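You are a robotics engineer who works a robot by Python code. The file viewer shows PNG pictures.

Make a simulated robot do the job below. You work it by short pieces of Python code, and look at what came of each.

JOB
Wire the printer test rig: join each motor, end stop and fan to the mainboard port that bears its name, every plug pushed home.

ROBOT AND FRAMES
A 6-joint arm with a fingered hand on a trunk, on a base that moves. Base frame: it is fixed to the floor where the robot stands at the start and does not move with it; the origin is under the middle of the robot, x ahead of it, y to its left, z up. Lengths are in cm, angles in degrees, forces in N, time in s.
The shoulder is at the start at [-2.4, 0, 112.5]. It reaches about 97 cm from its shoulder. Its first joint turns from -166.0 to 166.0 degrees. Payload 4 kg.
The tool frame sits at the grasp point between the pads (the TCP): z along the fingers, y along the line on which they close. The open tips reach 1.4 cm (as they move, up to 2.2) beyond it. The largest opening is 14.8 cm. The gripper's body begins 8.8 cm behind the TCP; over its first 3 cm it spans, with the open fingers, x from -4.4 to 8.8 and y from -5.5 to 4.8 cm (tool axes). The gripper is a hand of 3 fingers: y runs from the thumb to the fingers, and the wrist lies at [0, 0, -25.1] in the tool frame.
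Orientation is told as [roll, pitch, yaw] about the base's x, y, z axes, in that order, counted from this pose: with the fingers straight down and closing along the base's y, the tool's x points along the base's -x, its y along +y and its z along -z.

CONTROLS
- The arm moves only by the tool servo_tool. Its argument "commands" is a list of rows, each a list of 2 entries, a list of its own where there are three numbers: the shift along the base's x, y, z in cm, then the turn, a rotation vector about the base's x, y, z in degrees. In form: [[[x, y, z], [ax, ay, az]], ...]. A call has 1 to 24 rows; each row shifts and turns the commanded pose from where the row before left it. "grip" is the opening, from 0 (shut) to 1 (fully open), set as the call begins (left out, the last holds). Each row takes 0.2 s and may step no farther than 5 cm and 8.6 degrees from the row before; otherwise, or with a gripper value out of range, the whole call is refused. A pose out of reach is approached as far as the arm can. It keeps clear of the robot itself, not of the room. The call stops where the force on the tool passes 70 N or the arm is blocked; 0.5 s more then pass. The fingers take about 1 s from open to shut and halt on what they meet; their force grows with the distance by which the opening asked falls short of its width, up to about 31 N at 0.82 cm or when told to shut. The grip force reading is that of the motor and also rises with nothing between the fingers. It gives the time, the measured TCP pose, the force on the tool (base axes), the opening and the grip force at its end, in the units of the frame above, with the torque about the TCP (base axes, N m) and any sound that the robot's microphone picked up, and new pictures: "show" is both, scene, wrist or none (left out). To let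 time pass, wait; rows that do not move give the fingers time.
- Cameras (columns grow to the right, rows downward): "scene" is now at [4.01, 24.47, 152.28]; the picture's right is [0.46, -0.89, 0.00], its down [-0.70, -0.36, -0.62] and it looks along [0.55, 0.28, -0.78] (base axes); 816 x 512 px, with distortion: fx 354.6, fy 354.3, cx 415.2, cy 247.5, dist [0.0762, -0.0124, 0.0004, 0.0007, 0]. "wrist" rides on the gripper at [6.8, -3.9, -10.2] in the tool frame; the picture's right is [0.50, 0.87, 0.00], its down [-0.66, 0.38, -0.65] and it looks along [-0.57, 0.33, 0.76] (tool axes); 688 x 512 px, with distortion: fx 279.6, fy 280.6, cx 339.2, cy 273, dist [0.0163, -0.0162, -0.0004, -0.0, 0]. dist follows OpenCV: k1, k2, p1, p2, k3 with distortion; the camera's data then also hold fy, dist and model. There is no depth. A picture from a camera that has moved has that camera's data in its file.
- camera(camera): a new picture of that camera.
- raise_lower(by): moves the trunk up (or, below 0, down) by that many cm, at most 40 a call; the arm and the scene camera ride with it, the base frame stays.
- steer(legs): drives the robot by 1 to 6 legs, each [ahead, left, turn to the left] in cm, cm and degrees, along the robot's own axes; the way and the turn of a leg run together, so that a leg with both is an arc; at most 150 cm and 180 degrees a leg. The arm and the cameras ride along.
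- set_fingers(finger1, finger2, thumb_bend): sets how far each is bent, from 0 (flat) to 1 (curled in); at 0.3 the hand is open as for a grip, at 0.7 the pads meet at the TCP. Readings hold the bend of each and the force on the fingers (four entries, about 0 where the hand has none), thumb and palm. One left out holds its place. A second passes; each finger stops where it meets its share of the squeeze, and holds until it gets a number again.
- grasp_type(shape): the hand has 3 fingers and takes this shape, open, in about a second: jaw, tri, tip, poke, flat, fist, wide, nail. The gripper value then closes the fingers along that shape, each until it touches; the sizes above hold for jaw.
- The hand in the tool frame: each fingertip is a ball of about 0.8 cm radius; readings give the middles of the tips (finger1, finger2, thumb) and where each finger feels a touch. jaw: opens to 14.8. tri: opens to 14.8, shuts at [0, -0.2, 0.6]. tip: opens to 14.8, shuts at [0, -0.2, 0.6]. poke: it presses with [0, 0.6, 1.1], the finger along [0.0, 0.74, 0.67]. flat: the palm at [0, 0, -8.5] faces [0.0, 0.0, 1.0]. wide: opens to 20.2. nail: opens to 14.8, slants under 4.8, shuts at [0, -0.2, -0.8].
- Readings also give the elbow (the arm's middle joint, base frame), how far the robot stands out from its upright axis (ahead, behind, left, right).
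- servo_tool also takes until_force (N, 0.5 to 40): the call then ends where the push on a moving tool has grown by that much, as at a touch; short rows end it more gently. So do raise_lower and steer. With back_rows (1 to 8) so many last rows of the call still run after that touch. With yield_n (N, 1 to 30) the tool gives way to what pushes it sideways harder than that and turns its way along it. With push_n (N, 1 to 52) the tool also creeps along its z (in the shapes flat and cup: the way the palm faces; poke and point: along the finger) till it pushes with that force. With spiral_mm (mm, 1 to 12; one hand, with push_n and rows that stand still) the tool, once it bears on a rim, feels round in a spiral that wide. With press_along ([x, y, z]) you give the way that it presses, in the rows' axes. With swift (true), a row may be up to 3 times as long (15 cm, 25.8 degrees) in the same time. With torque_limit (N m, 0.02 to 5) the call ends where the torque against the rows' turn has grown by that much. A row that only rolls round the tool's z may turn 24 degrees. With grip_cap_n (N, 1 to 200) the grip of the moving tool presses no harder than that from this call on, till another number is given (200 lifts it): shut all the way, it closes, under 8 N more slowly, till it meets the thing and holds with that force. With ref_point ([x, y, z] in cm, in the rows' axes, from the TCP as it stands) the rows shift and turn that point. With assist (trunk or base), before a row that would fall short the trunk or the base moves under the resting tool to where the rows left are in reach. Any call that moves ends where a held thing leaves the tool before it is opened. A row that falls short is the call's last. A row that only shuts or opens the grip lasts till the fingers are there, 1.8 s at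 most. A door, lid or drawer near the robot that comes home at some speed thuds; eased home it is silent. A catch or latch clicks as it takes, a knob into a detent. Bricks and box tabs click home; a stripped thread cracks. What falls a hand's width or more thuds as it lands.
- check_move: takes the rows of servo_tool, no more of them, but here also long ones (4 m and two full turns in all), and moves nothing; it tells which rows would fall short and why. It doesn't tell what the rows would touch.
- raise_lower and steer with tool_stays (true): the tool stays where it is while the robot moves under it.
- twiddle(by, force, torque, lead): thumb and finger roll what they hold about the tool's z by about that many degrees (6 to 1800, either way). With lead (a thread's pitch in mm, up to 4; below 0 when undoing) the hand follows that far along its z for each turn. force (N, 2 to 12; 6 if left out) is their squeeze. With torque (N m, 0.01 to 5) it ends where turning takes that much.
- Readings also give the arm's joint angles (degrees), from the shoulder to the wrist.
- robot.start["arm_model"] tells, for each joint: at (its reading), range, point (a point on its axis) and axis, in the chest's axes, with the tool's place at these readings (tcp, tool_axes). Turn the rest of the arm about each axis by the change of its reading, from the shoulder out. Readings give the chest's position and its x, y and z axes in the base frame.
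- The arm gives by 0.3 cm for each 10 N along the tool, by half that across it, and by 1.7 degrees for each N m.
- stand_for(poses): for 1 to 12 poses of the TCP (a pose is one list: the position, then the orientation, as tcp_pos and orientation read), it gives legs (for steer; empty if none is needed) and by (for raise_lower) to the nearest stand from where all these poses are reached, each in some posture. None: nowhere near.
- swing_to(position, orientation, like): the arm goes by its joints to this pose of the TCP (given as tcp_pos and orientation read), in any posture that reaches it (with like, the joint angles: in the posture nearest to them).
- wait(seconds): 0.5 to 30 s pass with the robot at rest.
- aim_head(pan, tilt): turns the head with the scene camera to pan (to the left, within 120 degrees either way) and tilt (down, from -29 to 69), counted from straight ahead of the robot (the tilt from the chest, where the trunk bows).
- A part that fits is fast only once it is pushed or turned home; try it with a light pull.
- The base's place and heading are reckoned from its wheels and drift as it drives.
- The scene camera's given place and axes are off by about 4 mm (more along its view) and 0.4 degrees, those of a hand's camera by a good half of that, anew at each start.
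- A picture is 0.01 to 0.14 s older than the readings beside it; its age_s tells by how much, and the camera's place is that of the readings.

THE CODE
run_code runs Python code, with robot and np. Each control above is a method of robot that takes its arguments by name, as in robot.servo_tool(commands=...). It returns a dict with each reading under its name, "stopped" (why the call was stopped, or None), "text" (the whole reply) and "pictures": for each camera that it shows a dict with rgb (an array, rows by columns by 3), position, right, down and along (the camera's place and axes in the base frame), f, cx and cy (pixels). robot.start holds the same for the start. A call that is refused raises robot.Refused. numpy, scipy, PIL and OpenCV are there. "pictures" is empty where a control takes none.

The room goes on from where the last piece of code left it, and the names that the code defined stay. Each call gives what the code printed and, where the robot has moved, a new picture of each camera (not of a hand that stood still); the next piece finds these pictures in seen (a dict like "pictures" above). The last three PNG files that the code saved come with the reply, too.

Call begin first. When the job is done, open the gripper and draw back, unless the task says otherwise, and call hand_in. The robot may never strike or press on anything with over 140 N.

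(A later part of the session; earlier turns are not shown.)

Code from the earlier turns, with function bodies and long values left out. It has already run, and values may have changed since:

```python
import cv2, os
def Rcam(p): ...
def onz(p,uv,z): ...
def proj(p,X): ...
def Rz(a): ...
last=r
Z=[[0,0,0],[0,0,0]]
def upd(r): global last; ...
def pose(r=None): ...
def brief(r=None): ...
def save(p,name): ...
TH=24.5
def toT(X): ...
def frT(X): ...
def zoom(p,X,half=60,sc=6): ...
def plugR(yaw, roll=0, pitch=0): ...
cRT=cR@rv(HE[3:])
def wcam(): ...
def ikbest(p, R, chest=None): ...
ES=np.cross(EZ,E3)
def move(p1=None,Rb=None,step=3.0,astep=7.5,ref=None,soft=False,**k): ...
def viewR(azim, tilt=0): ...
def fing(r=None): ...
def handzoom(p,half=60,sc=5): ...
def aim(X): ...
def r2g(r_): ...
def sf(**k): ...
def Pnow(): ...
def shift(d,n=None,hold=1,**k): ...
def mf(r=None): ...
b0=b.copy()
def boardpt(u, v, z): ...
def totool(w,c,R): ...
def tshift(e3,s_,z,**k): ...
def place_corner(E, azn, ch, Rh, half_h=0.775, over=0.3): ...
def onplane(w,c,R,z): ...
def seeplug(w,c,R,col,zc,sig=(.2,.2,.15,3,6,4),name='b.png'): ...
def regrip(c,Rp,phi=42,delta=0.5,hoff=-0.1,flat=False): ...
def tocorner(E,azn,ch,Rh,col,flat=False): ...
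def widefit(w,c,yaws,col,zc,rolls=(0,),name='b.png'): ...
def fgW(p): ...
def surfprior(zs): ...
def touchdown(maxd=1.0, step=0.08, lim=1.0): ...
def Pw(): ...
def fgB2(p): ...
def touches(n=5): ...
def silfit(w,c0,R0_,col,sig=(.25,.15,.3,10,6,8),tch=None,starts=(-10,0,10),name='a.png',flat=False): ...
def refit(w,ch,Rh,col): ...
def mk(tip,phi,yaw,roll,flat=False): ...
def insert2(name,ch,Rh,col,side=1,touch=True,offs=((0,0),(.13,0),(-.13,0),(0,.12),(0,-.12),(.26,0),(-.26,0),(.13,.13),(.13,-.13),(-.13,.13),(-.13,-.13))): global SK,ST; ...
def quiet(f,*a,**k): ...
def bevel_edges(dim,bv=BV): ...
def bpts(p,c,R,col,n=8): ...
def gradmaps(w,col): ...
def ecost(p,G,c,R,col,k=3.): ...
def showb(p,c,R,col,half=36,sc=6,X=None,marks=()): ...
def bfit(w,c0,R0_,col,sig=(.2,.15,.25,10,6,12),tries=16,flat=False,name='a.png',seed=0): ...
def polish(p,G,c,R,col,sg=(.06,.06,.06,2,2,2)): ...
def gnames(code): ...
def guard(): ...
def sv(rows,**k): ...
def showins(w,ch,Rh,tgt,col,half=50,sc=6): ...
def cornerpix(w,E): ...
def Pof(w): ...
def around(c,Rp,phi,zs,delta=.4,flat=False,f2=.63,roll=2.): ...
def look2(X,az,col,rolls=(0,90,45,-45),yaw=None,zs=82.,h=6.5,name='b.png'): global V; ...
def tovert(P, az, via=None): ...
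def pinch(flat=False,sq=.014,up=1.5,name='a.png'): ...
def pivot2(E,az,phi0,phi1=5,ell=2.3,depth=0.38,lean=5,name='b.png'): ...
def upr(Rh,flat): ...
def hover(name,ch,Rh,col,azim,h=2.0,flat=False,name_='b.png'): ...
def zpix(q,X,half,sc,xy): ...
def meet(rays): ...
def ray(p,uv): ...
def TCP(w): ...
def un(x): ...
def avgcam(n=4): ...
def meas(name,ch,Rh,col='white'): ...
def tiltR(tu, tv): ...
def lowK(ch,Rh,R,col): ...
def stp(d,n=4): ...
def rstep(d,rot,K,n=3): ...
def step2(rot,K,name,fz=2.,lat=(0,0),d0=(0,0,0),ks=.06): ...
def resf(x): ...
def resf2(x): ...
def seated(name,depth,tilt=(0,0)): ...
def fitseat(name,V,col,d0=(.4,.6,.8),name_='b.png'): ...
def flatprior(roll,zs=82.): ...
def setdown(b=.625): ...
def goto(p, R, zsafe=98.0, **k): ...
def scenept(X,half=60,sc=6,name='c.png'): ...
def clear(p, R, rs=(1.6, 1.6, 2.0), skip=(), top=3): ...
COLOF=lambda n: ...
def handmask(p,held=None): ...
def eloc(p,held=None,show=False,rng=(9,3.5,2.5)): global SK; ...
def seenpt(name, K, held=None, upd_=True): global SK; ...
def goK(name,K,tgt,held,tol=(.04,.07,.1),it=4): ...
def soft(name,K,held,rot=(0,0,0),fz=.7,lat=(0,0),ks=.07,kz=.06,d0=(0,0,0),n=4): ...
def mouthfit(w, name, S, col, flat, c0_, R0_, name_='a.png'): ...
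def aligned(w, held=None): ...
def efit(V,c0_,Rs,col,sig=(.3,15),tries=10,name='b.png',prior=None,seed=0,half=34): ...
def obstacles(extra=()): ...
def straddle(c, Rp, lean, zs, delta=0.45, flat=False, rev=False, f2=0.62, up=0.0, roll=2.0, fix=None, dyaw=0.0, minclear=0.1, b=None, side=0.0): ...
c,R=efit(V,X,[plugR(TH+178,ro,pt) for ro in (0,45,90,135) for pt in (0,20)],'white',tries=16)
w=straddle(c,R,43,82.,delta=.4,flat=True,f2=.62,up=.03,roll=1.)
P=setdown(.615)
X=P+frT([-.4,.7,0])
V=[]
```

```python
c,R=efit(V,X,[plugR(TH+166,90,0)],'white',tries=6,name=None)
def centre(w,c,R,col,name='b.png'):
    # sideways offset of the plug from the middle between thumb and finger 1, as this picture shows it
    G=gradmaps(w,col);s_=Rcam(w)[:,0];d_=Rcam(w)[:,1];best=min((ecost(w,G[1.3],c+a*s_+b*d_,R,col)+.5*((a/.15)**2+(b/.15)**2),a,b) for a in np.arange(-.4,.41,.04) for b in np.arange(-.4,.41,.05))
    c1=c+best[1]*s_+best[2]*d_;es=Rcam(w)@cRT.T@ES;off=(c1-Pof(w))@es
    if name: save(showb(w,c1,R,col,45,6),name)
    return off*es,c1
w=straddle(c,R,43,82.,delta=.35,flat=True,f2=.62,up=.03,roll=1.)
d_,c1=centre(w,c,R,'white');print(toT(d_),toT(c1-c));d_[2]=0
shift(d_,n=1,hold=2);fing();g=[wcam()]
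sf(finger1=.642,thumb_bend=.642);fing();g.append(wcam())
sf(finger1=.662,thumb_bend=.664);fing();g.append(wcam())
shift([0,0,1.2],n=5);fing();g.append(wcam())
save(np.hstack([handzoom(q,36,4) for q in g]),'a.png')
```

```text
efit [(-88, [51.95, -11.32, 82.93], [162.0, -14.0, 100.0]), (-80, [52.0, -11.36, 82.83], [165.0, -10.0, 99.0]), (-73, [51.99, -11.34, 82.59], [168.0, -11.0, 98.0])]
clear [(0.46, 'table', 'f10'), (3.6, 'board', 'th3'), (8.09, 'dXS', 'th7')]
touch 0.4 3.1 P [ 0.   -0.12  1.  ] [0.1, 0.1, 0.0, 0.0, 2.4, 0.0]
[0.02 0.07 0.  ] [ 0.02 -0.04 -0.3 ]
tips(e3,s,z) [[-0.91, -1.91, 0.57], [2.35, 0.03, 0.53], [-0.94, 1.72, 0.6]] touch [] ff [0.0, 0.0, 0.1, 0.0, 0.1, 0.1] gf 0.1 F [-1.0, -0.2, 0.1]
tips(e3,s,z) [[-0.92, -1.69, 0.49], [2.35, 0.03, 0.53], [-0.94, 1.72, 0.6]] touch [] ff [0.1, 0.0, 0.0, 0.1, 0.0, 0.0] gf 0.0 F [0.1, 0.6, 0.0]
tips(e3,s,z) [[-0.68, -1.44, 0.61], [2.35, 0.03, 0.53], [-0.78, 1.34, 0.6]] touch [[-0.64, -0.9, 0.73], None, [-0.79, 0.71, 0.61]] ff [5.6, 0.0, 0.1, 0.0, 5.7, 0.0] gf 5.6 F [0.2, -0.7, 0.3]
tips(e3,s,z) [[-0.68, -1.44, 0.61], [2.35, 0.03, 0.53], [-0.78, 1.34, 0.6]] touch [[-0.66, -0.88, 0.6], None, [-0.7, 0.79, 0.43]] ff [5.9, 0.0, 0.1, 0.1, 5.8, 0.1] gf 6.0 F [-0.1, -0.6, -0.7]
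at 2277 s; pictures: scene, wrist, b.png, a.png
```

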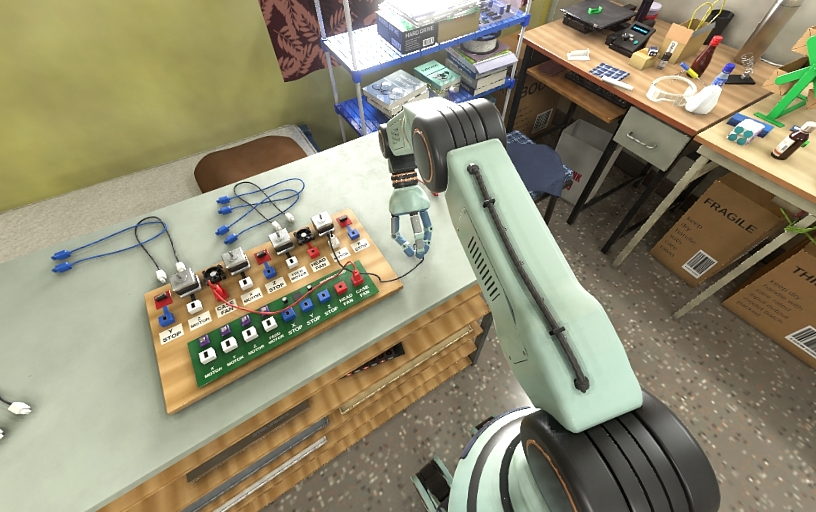

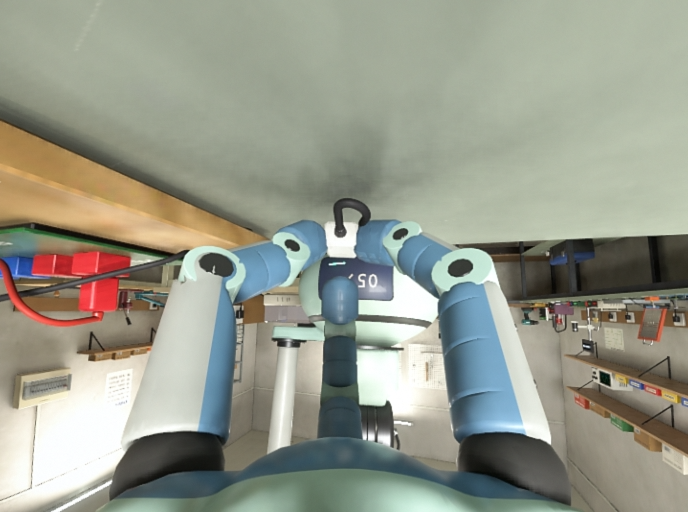

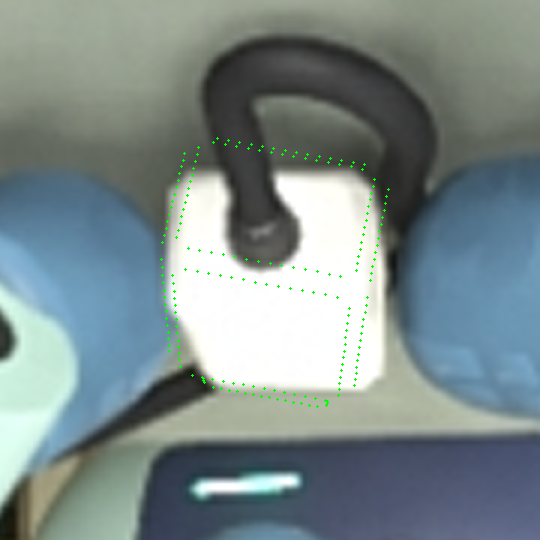

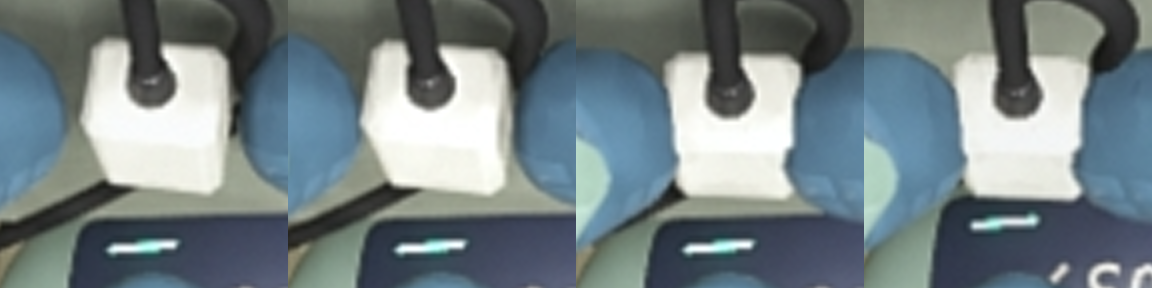

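```python
def turn(P,azs,lean=0):
    for a in azs: Rn=viewR(a,lean);Pt=Pnow();move(P-Rn@Pt,Rn,ref=Pt,step=2.,astep=7.5)
shift([0,0,3],n=4);turn(frT([54,-10,91]),[342]);turn(frT([58,-6,93]),[50]);turn(frT([62,-2,94]),[115]);turn(frT([66,3,94]),[180]);fing()
w=wcam();r=eloc(w,None,True);SK=r[0]
def shaft(nm): return SK[nm]+Rz(b0[3])@np.array([6.05,0,0])+[0,0,4.15]
Sh=frT(shaft('dYM'));print(toT(Sh))
circ=lambda X,r_=.25:np.array([X+[r_*np.cos(t),r_*np.sin(t),0] for t in np.linspace(0,6.28,16)])
def mark(w,X,polys,half=50,sc=6):
    im,(x0,y0,_)=zoom(w,X,half,sc)
    for poly in polys: cv2.polylines(im,[np.round((proj(w,poly)-[x0-.5,y0-.5])*sc-.5).astype(np.int32)],True,(255,60,0),1,cv2.LINE_AA)
    return im
g=[mark(w,Sh,[circ(Sh)],50,5)]
Rn=viewR(180,43);Pt=Pnow();print(clear(Sh+[0,0,.4]-Rn@Pt,Rn,(1.6,2.3,1.6)))
move(Sh+[0,0,3.5]-Rn@Pt,Rn,ref=Pt,step=1.5,astep=6);move(Sh+[0,0,1.8]-Rn@Pt,Rn,step=.7)
w=wcam();r=eloc(w,None,True)
if r: SK=r[0];Sh=frT(shaft('dYM'))
print(toT(Pof(w)-Sh));g.append(mark(w,Sh,[circ(Sh)],50,5));save(np.hstack(g),'a.png');brief()
```

```text
tips(e3,s,z) [[-0.68, -1.44, 0.61], [2.35, 0.03, 0.53], [-0.78, 1.34, 0.6]] touch [[-0.66, -0.86, 0.56], None, [-0.73, 0.68, 0.57]] ff [5.8, 0.0, 0.1, 0.1, 5.8, 0.0] gf 6.1 F [0.3, -0.2, 0.4]
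eloc [ 0.04  0.09 -0.1   0.03 -0.17] sd [0.01 0.01 0.01] {np.str_('dFM'): 24, np.str_('dXS'): 24, np.str_('dHF'): 24} 72
[71.1   4.11 89.16]
[(0.03, 'dYMshaft', 'f10'), (1.16, 'dYMmotor', 'th0'), (3.6, 'dXSstop', 'th2')]
!! ["out of reach, approached as far as the arm can: row 8 (row 8: the arm can't take that pose from this posture; short by 0.5 cm and 5.0 degrees)"]
Traceback (most recent call last):
  File "code255", line 14, in <module>
    move(Sh+[0,0,3.5]-Rn@Pt,Rn,ref=Pt,step=1.5,astep=6);move(Sh+[0,0,1.8]-Rn@Pt,Rn,step=.7)
    ~~~~^^^^^^^^^^^^^^^^^^^^^^^^^^^^^^^^^^^^^^^^^^^^^^^
  File "code22", line 36, in move
    if not ok and not soft: raise Halt('move ended early')
                            ^^^^^^^^^^^^^^^^^^^^^^^^^^^^^^
Halt: move ended early
at 2289 s; pictures: scene, wrist
```

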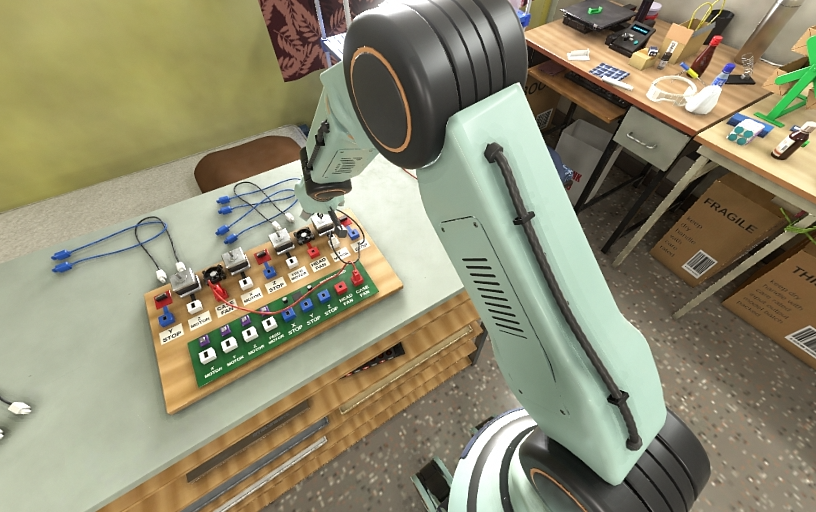

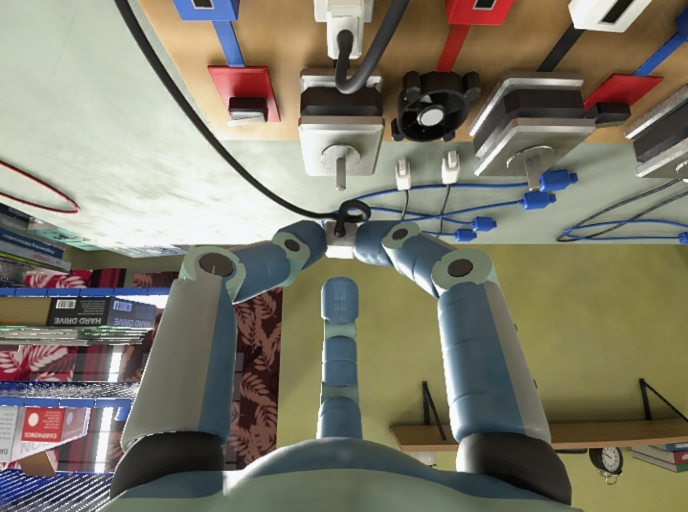

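```python
brief();fing();Pt=Pnow()
for az in (180,165,195,150): print(az,ikbest(Sh-viewR(az,42)@Pt,viewR(az,42)))
w=wcam();r=eloc(w,None,True)
if r: SK=r[0];Sh=frT(shaft('dYM'))
print(toT(Pof(w)-Sh),np.degrees(np.arccos(-pose()[1][2,2])));save(mark(w,Sh,[circ(Sh)],60,6),'a.png')
```

```text
t 2288.9 p [62.58, 32.86, 93.62] o [20.5, -30.7, -11.2] F [0.0, 0.1, -0.7] w 1.22 ff [5.3, 0.0, 0.0, 0.0, 5.5, 0.1] J [-7.2, 32.3, 0.0, 102.2, -68.4, 4.7, 13.2]  
tips(e3,s,z) [[-0.68, -1.44, 0.61], [2.35, 0.03, 0.53], [-0.78, 1.34, 0.6]] touch [[-0.66, -0.92, 0.59], None, [-0.84, 0.86, 0.6]] ff [5.3, 0.0, 0.0, 0.0, 5.5, 0.1] gf 5.5 F [0.0, 0.1, -0.7]
180 (array([  -7.,   37.,    0.,  104., -154.,   12.,   99.]), True)
165 (array([ -12.,   38.,    0.,  102., -109.,   20.,   69.]), True)
195 (array([ -3.,  37.,   0., 104., 139.,  13., 150.]), True)
150 (array([-16.,  41.,   0.,  96., -85.,  30.,  60.]), True)
eloc [ 0.11  0.08 -0.06  0.16 -0.05] sd [0.02 0.02 0.03] {np.str_('dFM'): 14, np.str_('dXS'): 5, np.str_('dHF'): 7} 26
[-0.84 -0.08  3.54] 36.35112487447986
at 2289 s; pictures: a.png
```

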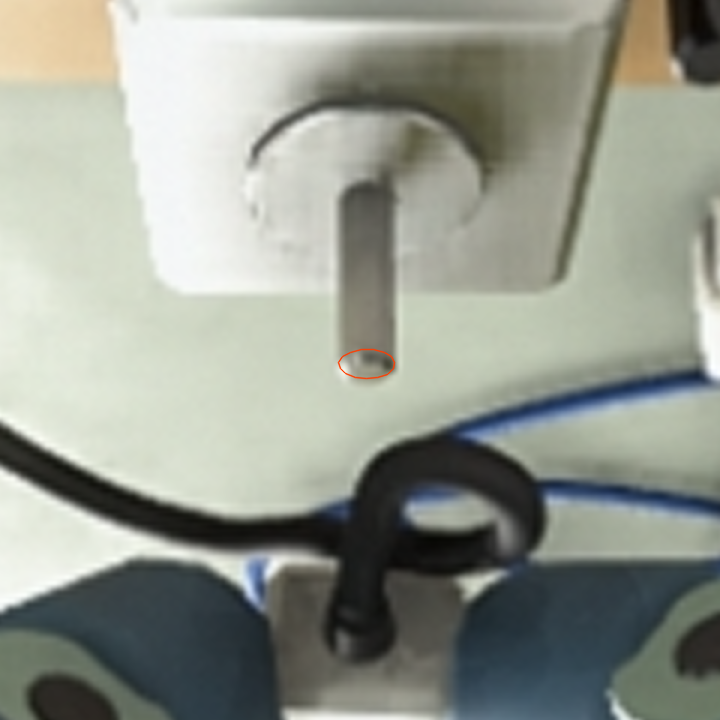

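```python
Rn=viewR(150,42);move(Sh+[0,0,3.2]-Rn@Pt,Rn,ref=Pt,step=1.,astep=4)
def boardfix(held=None):
    global SK
    w=wcam();r=eloc(w,held)
    if r: SK=r[0];b0[:2]=SK['pXS'][:2]
    return w,r is not None
nh=frT([np.cos(np.radians(330)),np.sin(np.radians(330)),0])
for h in (1.6,1.35):
    w,ok=boardfix();Sh=frT(shaft('dYM'));shift(Sh+[0,0,h]-nh*.05-Pof(w),hold=2)
w,ok=boardfix();Sh=frT(shaft('dYM'));print(ok,toT(Pof(w)-Sh));g=[mark(w,Sh,[circ(Sh)],40,5)];z0=None
for i in range(18):
    F=stp([0,0,-.08],3);w,ok=boardfix();e=toT(Pof(w)-frT(shaft('dYM')));ff=last['finger forces'];print(ok,e,F,ff[0],ff[4])
    if z0 is None and F[2]>.7: z0=e[2]
    if z0 is not None and len(g)==1 and z0-e[2]>.25: g.append(mark(w,Sh,[circ(Sh)],40,5))
    if e[2]<.5 or F[2]>6.5 or min(ff[0],ff[4])<2.5: break
g.append(mark(w,Sh,[circ(Sh)],40,5));save(np.hstack(g),'a.png');fing()
```

```text
True [0.01 0.05 1.39]
True [0.02 0.02 1.37] [-0.02 -0.24  1.34] 5.7 6.1
True [-0.07  0.07  1.05] [ 0.02 -0.34  1.71] 2.6 3.0
True [ 0.01 -0.09  1.14] [ 0.1  -0.02  0.23] 3.2 3.3
True [-0.04  0.04  1.13] [ 0.32  0.12 -0.01] 3.2 3.3
True [-0.03  0.01  1.11] [-0.02 -0.02 -0.23] 3.2 3.2
True [-0.02 -0.01  1.  ] [ 0.05 -0.22 -0.05] 3.2 3.3
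True [-0.03 -0.01  0.92] [-0.11 -0.31  0.92] 3.4 3.3
True [-0.04 -0.02  0.86] [-0.1  -0.08  2.03] 3.8 3.5
True [-0.14 -0.01  0.44] [0.23 0.1  1.39] 2.2 2.2
tips(e3,s,z) [[-1.14, -1.19, 0.72], [2.35, 0.03, 0.53], [-0.74, 1.32, 0.62]] touch [[-1.04, -0.7, 0.65], None, [-0.84, 0.83, 0.58]] ff [2.2, 0.0, 0.0, 0.0, 2.2, 0.1] gf 2.6 F [0.0, -0.6, -0.2]
at 2301 s; pictures: scene, wrist, a.png
```

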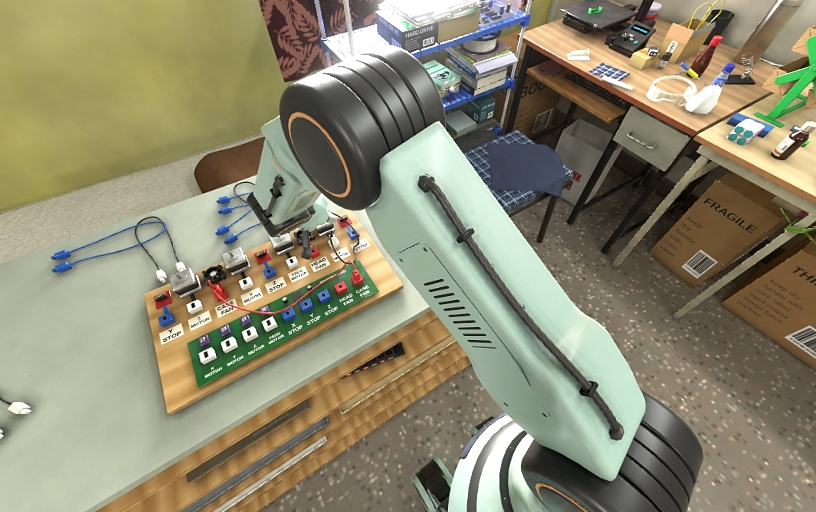

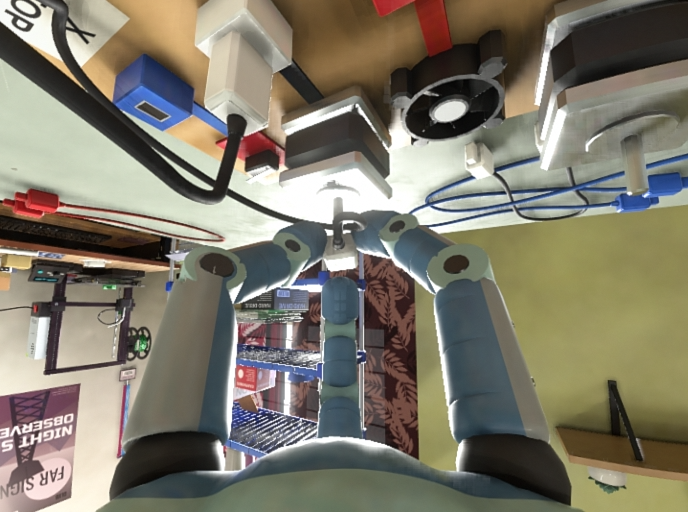

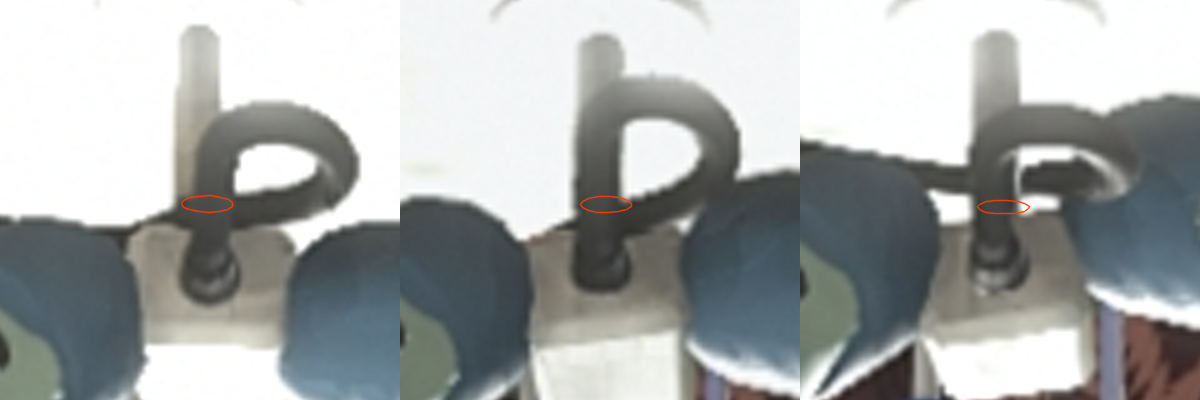

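```python
shift([0,0,2.5],n=5);fing()
turn(frT([64,-10,93]),[130],25);turn(frT([60,-13,88]),[110],0);fing();turn(frT([60,-13,86]),[110],0)
w=avgcam(2);fing();save(handzoom(w,45,7),'a.png');brief()
```

```text
tips(e3,s,z) [[-1.05, -1.34, 0.66], [2.35, 0.03, 0.53], [-0.74, 1.32, 0.62]] touch [[-1.16, -0.77, 0.74], None, [-0.79, 0.79, 0.6]] ff [2.4, 0.0, 0.0, 0.0, 2.3, 0.0] gf 2.0 F [0.0, 0.1, -0.5]
tips(e3,s,z) [[-1.05, -1.34, 0.66], [2.35, 0.03, 0.53], [-0.74, 1.32, 0.62]] touch [[-1.04, -0.75, 0.74], None, [-0.82, 0.86, 0.64]] ff [2.2, 0.1, 0.0, 0.0, 2.2, 0.0] gf 1.8 F [-0.1, -0.8, -0.2]
tips(e3,s,z) [[-1.05, -1.34, 0.66], [2.35, 0.03, 0.53], [-0.74, 1.32, 0.62]] touch [[-1.08, -0.74, 0.69], None, [-0.84, 0.76, 0.6]] ff [2.2, 0.1, 0.0, 0.0, 2.2, 0.1] gf 2.3 F [1.0, -0.1, -0.1]
t 2307.2 p [60.62, 12.51, 86.5] o [-0.2, -0.3, -75.4] F [1.0, -0.1, -0.1] w 1.16 ff [2.2, 0.1, 0.0, 0.0, 2.2, 0.1] J [11.5, 41.1, 0.0, 88.6, 1.9, 43.0, -3.5]
at 2307 s; pictures: scene, wrist, a.png
```

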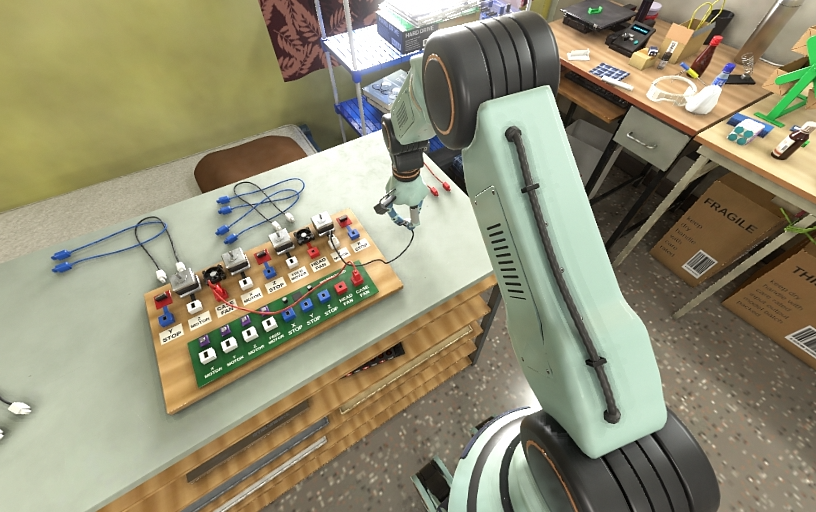

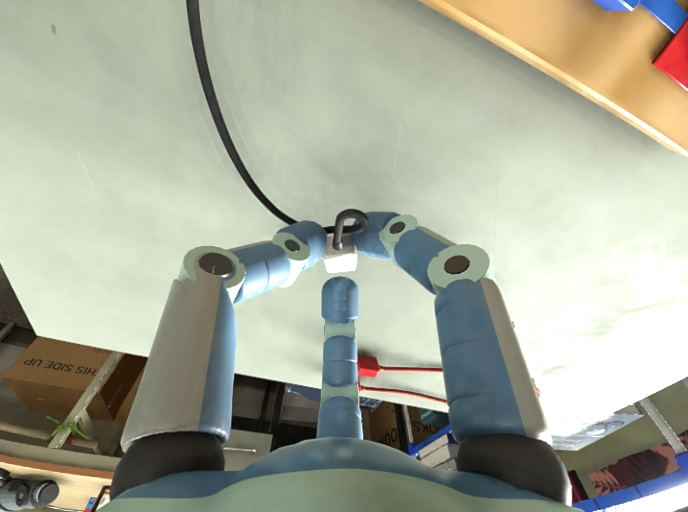

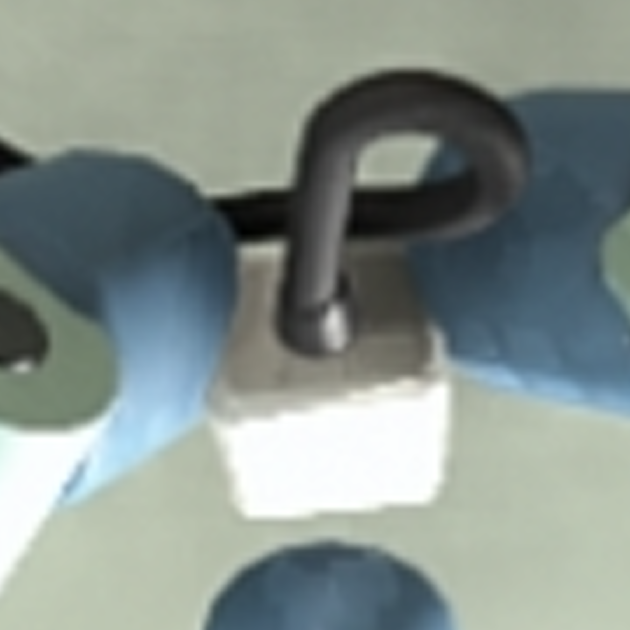

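```python
shift([0,0,-1.0]);g=[wcam()]
for b in (.632,.644,.655,.665,.675):
    sf(finger2=b);fing();g.append(wcam())
    if max(last['finger forces'])>9 or last['finger forces'][0]<.5: break
save(np.hstack([handzoom(q,40,3) for q in g]),'a.png')
```

```text
tips(e3,s,z) [[-1.79, -1.32, 0.95], [2.05, 0.03, 0.53], [-0.74, 1.32, 0.62]] touch [[-1.41, -0.82, 0.84], None, [-0.92, 0.87, 0.62]] ff [1.6, 0.0, 0.0, 0.1, 1.4, 0.1] gf 1.0 F [0.3, -0.5, -0.4]
tips(e3,s,z) [[-0.34, -1.28, 0.63], [1.83, 0.04, 0.58], [-0.77, 1.41, 0.5]] touch [[-0.57, -0.67, 0.51], None, [-0.66, 0.91, 0.57]] ff [1.3, 0.2, 0.1, 0.0, 1.2, 0.0] gf 1.3 F [-0.3, 0.3, -0.1]
tips(e3,s,z) [[-0.33, -1.43, 0.62], [1.74, -0.03, 0.56], [-0.75, 1.2, 0.63]] touch [[-0.47, -0.77, 0.61], [1.32, -0.15, 1.17], [-0.57, 0.83, 0.71]] ff [2.2, 1.0, 0.0, 0.1, 2.6, 0.0] gf 2.9 F [-0.6, 0.2, -0.5]
tips(e3,s,z) [[-0.4, -1.21, 0.6], [1.31, -0.01, 0.55], [-0.72, 1.44, 0.69]] touch [[-0.4, -0.65, 0.58], None, [-0.79, 0.88, 0.66]] ff [1.5, 0.0, 0.1, 0.0, 1.4, 0.1] gf 1.2 F [0.4, -0.3, 0.4]
tips(e3,s,z) [[-0.32, -1.29, 0.6], [1.31, -0.01, 0.55], [-0.73, 1.32, 0.65]] touch [[-0.29, -0.79, 0.55], None, [-0.59, 0.78, 0.75]] ff [2.4, 0.0, 0.0, 0.0, 2.5, 0.0] gf 2.1 F [0.5, -0.3, -0.5]
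at 2313 s; pictures: scene, wrist, a.png
```

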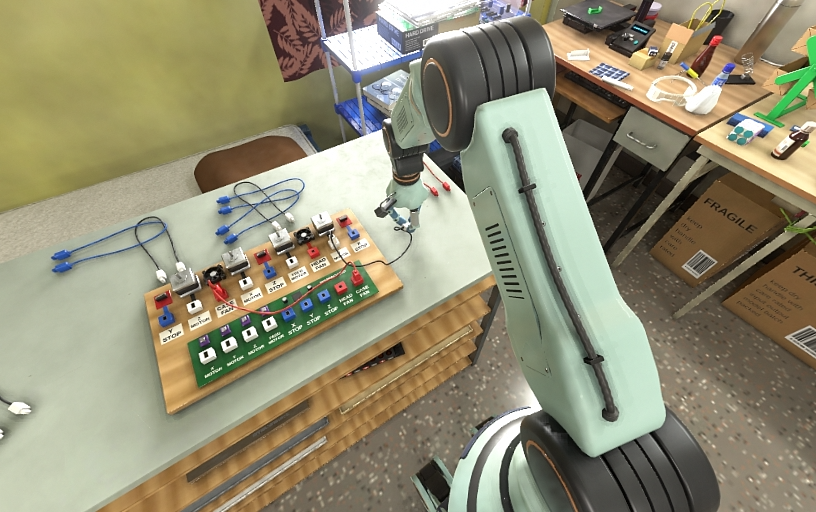

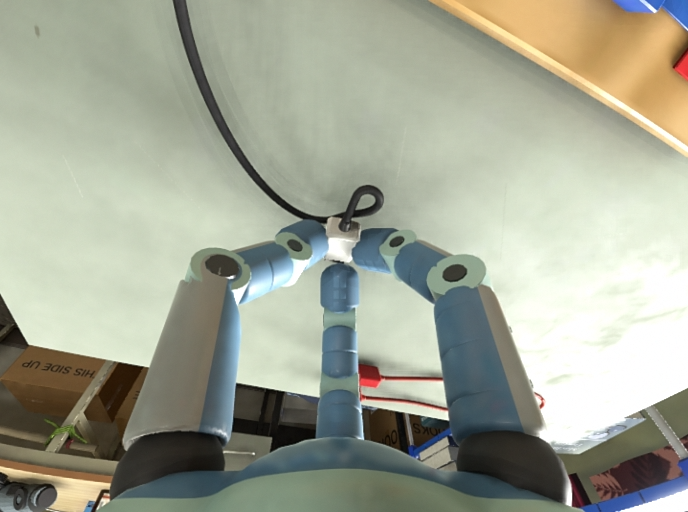

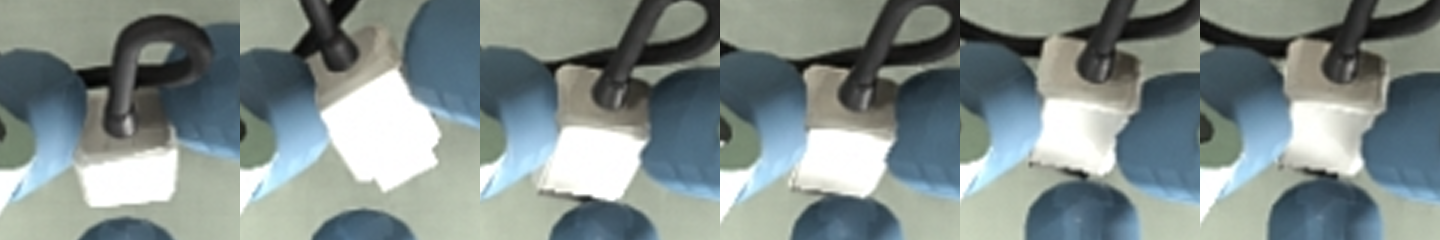

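```python
shift([0,0,1.5]);turn(frT([57,-16,87]),[60,10],12);turn(frT([55,-16,84.2]),[0],25);fing()
P=setdown(.615);print(toT(P))
sv([Z]*3,grip=r2g(2.4),grip_cap_n=200)
goto(P+[0,0,12],viewR(0),step=3);w=wcam()
s=aim(frT([54,-12,83]));save(zoom(s,frT([54,-12,83]),70,6)[0],'c.png')
```

```text
tips(e3,s,z) [[-0.32, -1.29, 0.6], [1.31, -0.01, 0.55], [-0.73, 1.32, 0.65]] touch [[-0.39, -0.79, 0.54], None, [-0.72, 0.8, 0.68]] ff [2.4, 0.0, 0.0, 0.0, 2.4, 0.0] gf 2.0 F [-0.4, -0.1, -0.3]
[ 55.64 -15.97  83.19]
at 2335 s; pictures: scene, wrist, c.png
```

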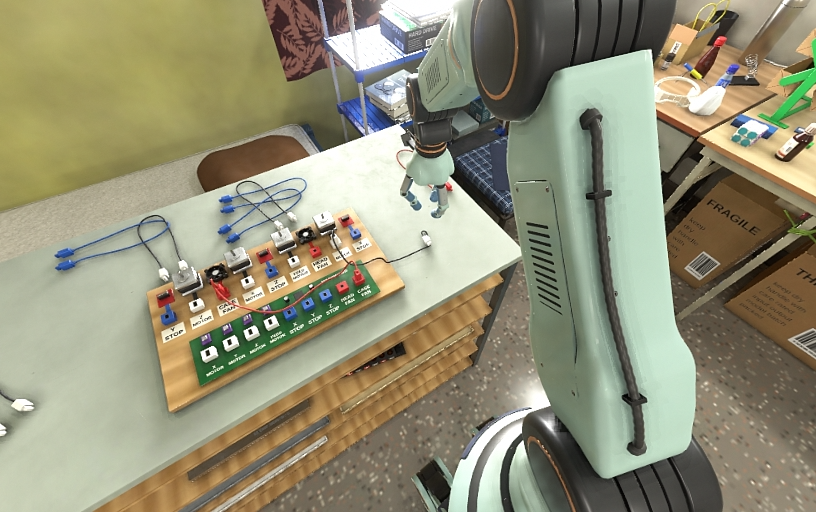

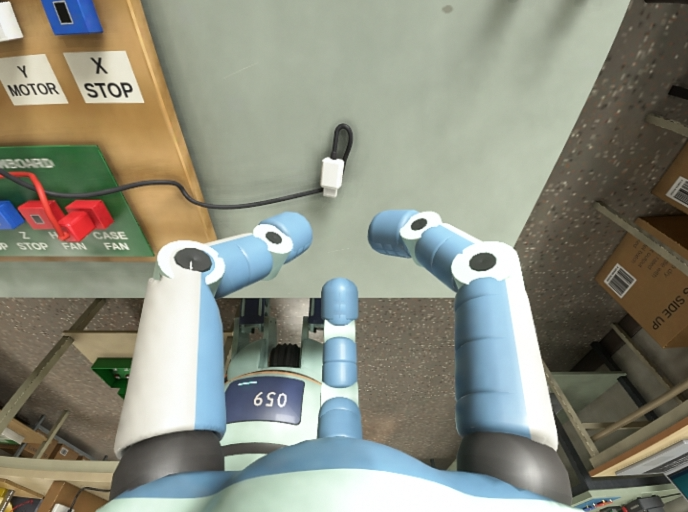

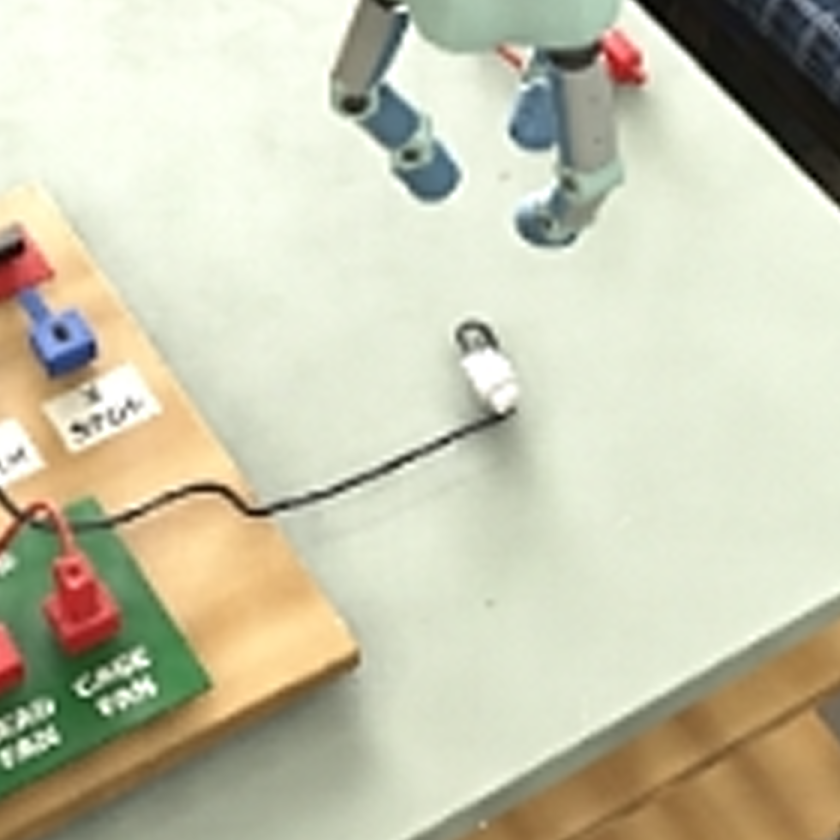

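```python
X=onz(w,(332,172),83.0);print(toT(X));V=[]
for a in (0,70,130): goto(X+[0,0,5.5],viewR(a),step=3,astep=8);V.append(avgcam(2))
c,R=efit(V,X,[plugR(TH+175,ro,pt) for ro in (70,90,110) for pt in (-15,0,15)],'white',tries=16,half=45)
```

```text
[ 55.09 -15.45  83.  ]
efit [(-148, [55.04, -15.54, 82.88], [173.0, -8.0, 109.0]), (-147, [55.05, -15.55, 82.89], [173.0, -8.0, 109.0]), (-146, [55.05, -15.56, 82.88], [173.0, -8.0, 110.0])]
at 2340 s; pictures: scene, wrist, b.png
```

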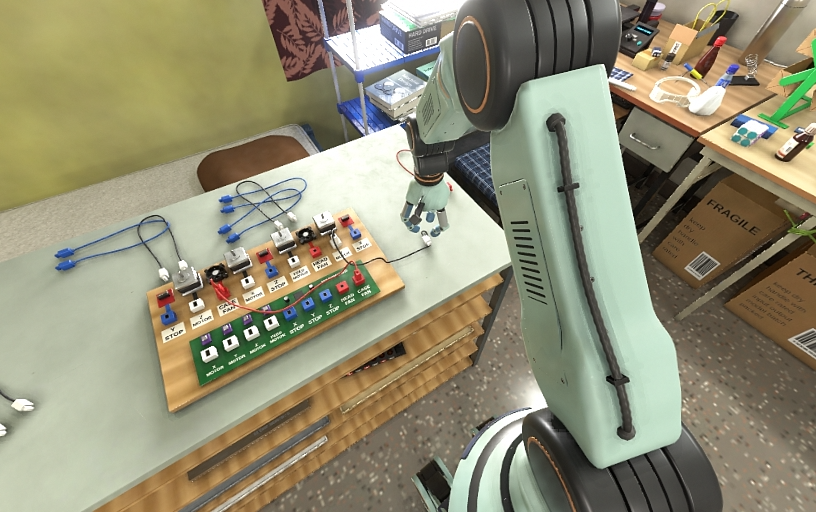

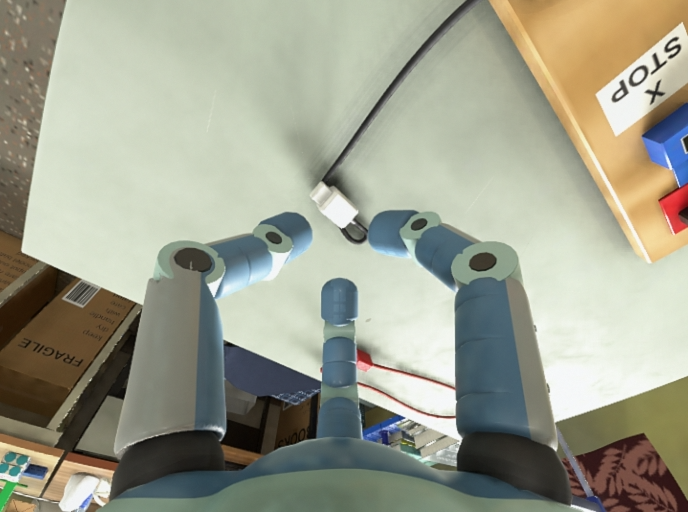

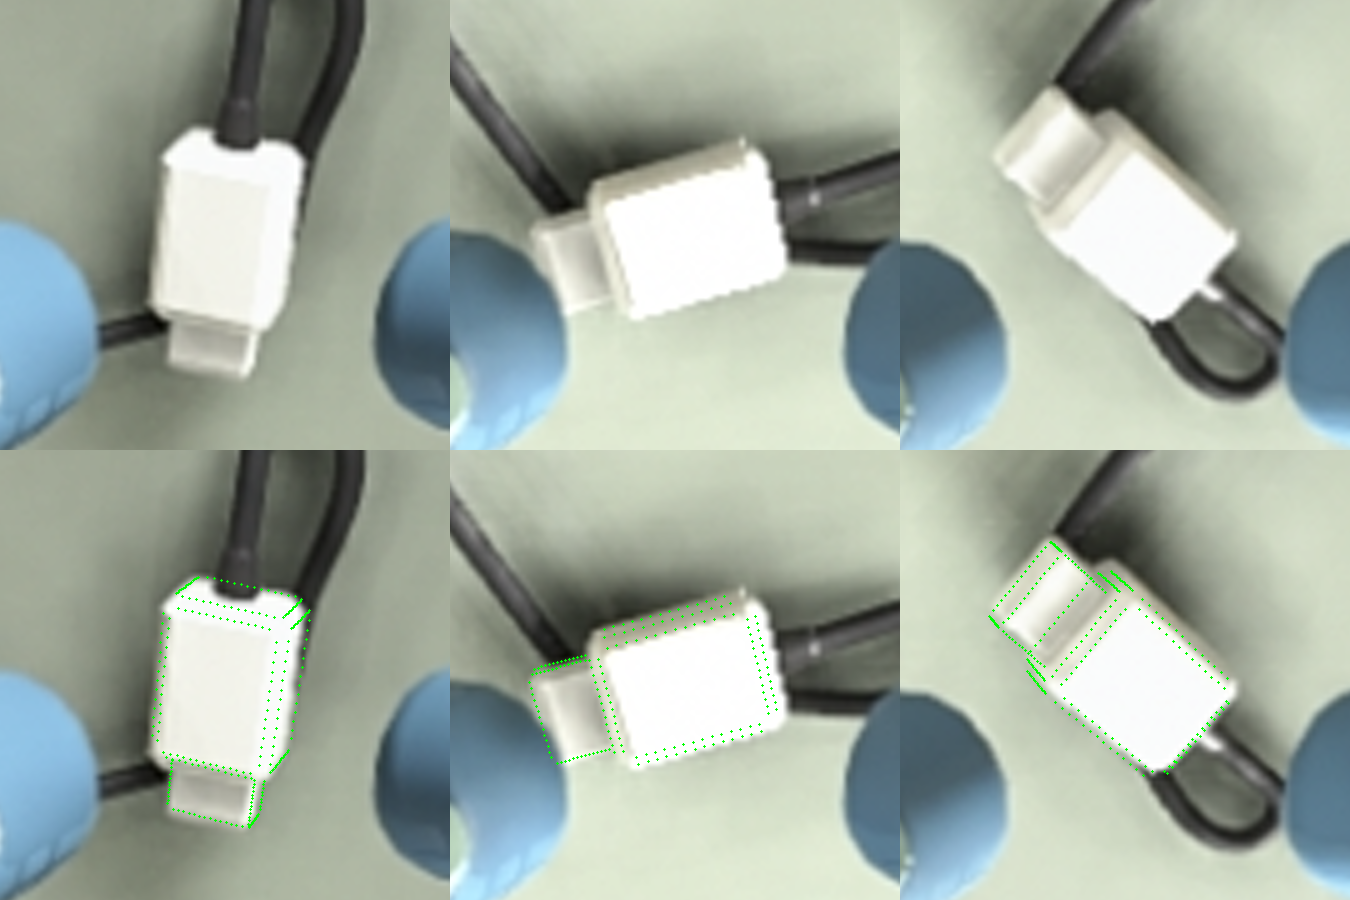

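```python
w=straddle(c,R,46,82.,delta=.35,flat=True,f2=.63,up=.03,roll=0.)
d_,c1=centre(w,c,R,'white');print(toT(d_),toT(c1-c));d_[2]=0
shift(d_,n=1,hold=2);fing();g=[wcam()]
sv([Z]*5,grip=r2g(1.35),grip_cap_n=6);fing();g.append(wcam())
sv([Z]*4);fing()
r=sv([[[0,0,.25],[0,0,0]]]*6+[Z]);print(r['stopped']);fing();g.append(wcam())
upd(robot.wait(seconds=5));fing();g.append(wcam())
save(np.hstack([handzoom(q,36,4) for q in g]),'a.png')
```

```text
clear [(0.41, 'table', 'th0'), (6.97, 'board', 'th7'), (9.51, 'dXS', 'th7')]
touch 0.4 1.52 P [-0.1   0.14  0.92] [0.0, 0.0, 0.0, 0.1, 1.3, 0.0]
[0.01 0.07 0.  ] [ 0.04  0.2  -0.2 ]
tips(e3,s,z) [[-1.05, -1.83, 0.58], [2.06, -0.06, 0.63], [-1.01, 1.79, 0.62]] touch [None, None, [-1.55, 1.59, 1.53]] ff [0.0, 0.0, 0.1, 0.0, 4.2, 0.0] gf 2.4 F [1.9, 0.8, 4.0]
tips(e3,s,z) [[-0.63, -1.71, 0.63], [0.79, 0.07, 0.26], [-0.52, 1.08, 0.66]] touch [[-0.7, -1.09, 0.55], [0.51, -0.33, 1.03], [-0.59, 0.57, 0.59]] ff [5.8, 1.8, 0.1, 0.0, 6.2, 0.1] gf 6.0 F [0.3, -0.5, -0.3]
tips(e3,s,z) [[-0.63, -1.71, 0.63], [0.79, 0.07, 0.26], [-0.52, 1.08, 0.66]] touch [[-0.64, -1.05, 0.61], [0.5, -0.28, 1.12], [-0.51, 0.6, 0.59]] ff [5.7, 1.9, 0.1, 0.0, 6.2, 0.1] gf 6.1 F [-0.2, -0.5, -0.2]
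None
tips(e3,s,z) [[-0.63, -1.71, 0.63], [0.79, 0.07, 0.26], [-0.52, 1.08, 0.66]] touch [[-0.7, -0.99, 0.63], [0.45, -0.19, 1.04], [-0.61, 0.55, 0.6]] ff [5.8, 1.8, 0.1, 0.1, 6.1, 0.0] gf 6.0 F [0.3, 0.2, -0.4]
tips(e3,s,z) [[-0.63, -1.71, 0.63], [0.79, 0.07, 0.26], [-0.52, 1.08, 0.66]] touch [[-0.72, -1.07, 0.61], [0.51, -0.3, 1.06], [-0.63, 0.56, 0.67]] ff [5.7, 1.8, 0.0, 0.0, 6.0, 0.0] gf 5.9 F [0.6, -0.4, 0.0]
at 2364 s; pictures: scene, wrist, b.png, a.png
```

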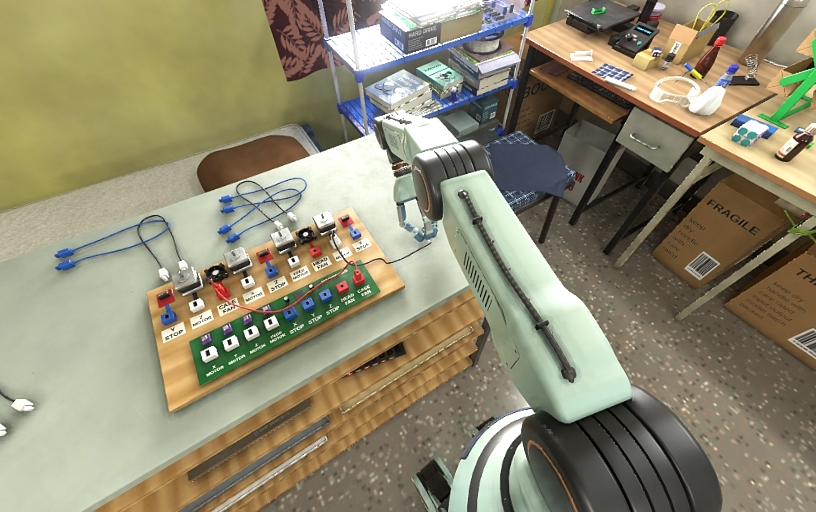

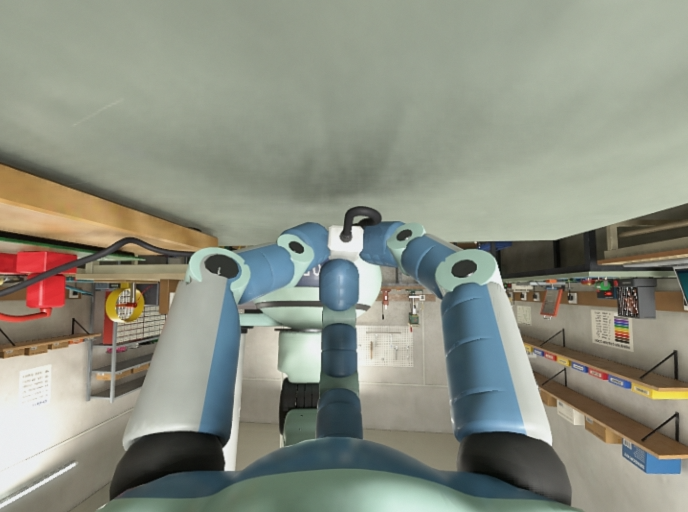

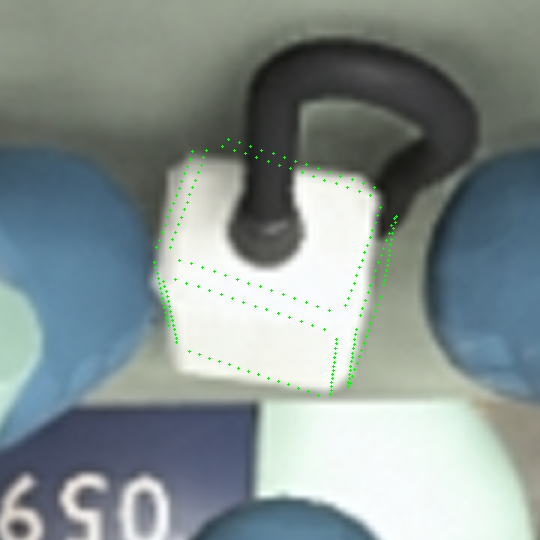

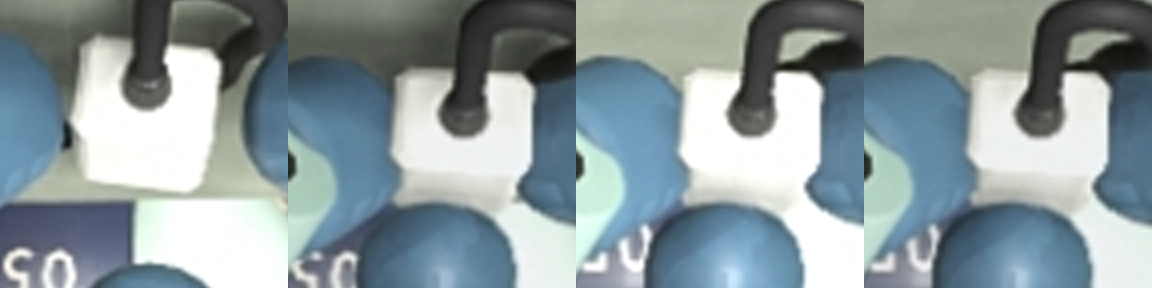

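```python
shift([0,0,3],n=4);P=frT([54,-11,89]);turn(P,[353]);turn(P,[60,130,200,270]);fing()
w,ok=boardfix();print(ok);save(handzoom(w,45,6),'a.png')
E=boardpt(50,-4.3,83.8)
w=pivot2(E,270,41,3,ell=2.3,lean=3,depth=.45)
```

```text
tips(e3,s,z) [[-0.64, -1.73, 0.66], [0.79, 0.07, 0.26], [-0.52, 1.08, 0.66]] touch [[-0.66, -1.06, 0.55], [0.48, -0.29, 1.11], [-0.59, 0.66, 0.6]] ff [5.9, 2.2, 0.0, 0.0, 5.9, 0.1] gf 6.2 F [-0.2, -0.4, -0.1]
False
wall at 1.55 expected 1.6
[(0.4, 0.5, 6.2), (-0.2, 0.3, 6.1), (0.1, -0.3, 6.0), (0.3, 0.2, 6.1), (-0.1, 0.1, 6.1), (-0.1, 0.0, 6.1)]
tips(e3,s,z) [[-0.64, -1.73, 0.66], [0.79, 0.07, 0.26], [-0.52, 1.08, 0.66]] touch [[-0.65, -1.07, 0.59], [0.38, -0.31, 1.13], [-0.55, 0.59, 0.57]] ff [6.2, 2.0, 0.0, 0.0, 6.0, 0.0] gf 5.7 F [-0.3, 0.7, -0.7]
at 2397 s; pictures: scene, wrist, a.png, b.png
```

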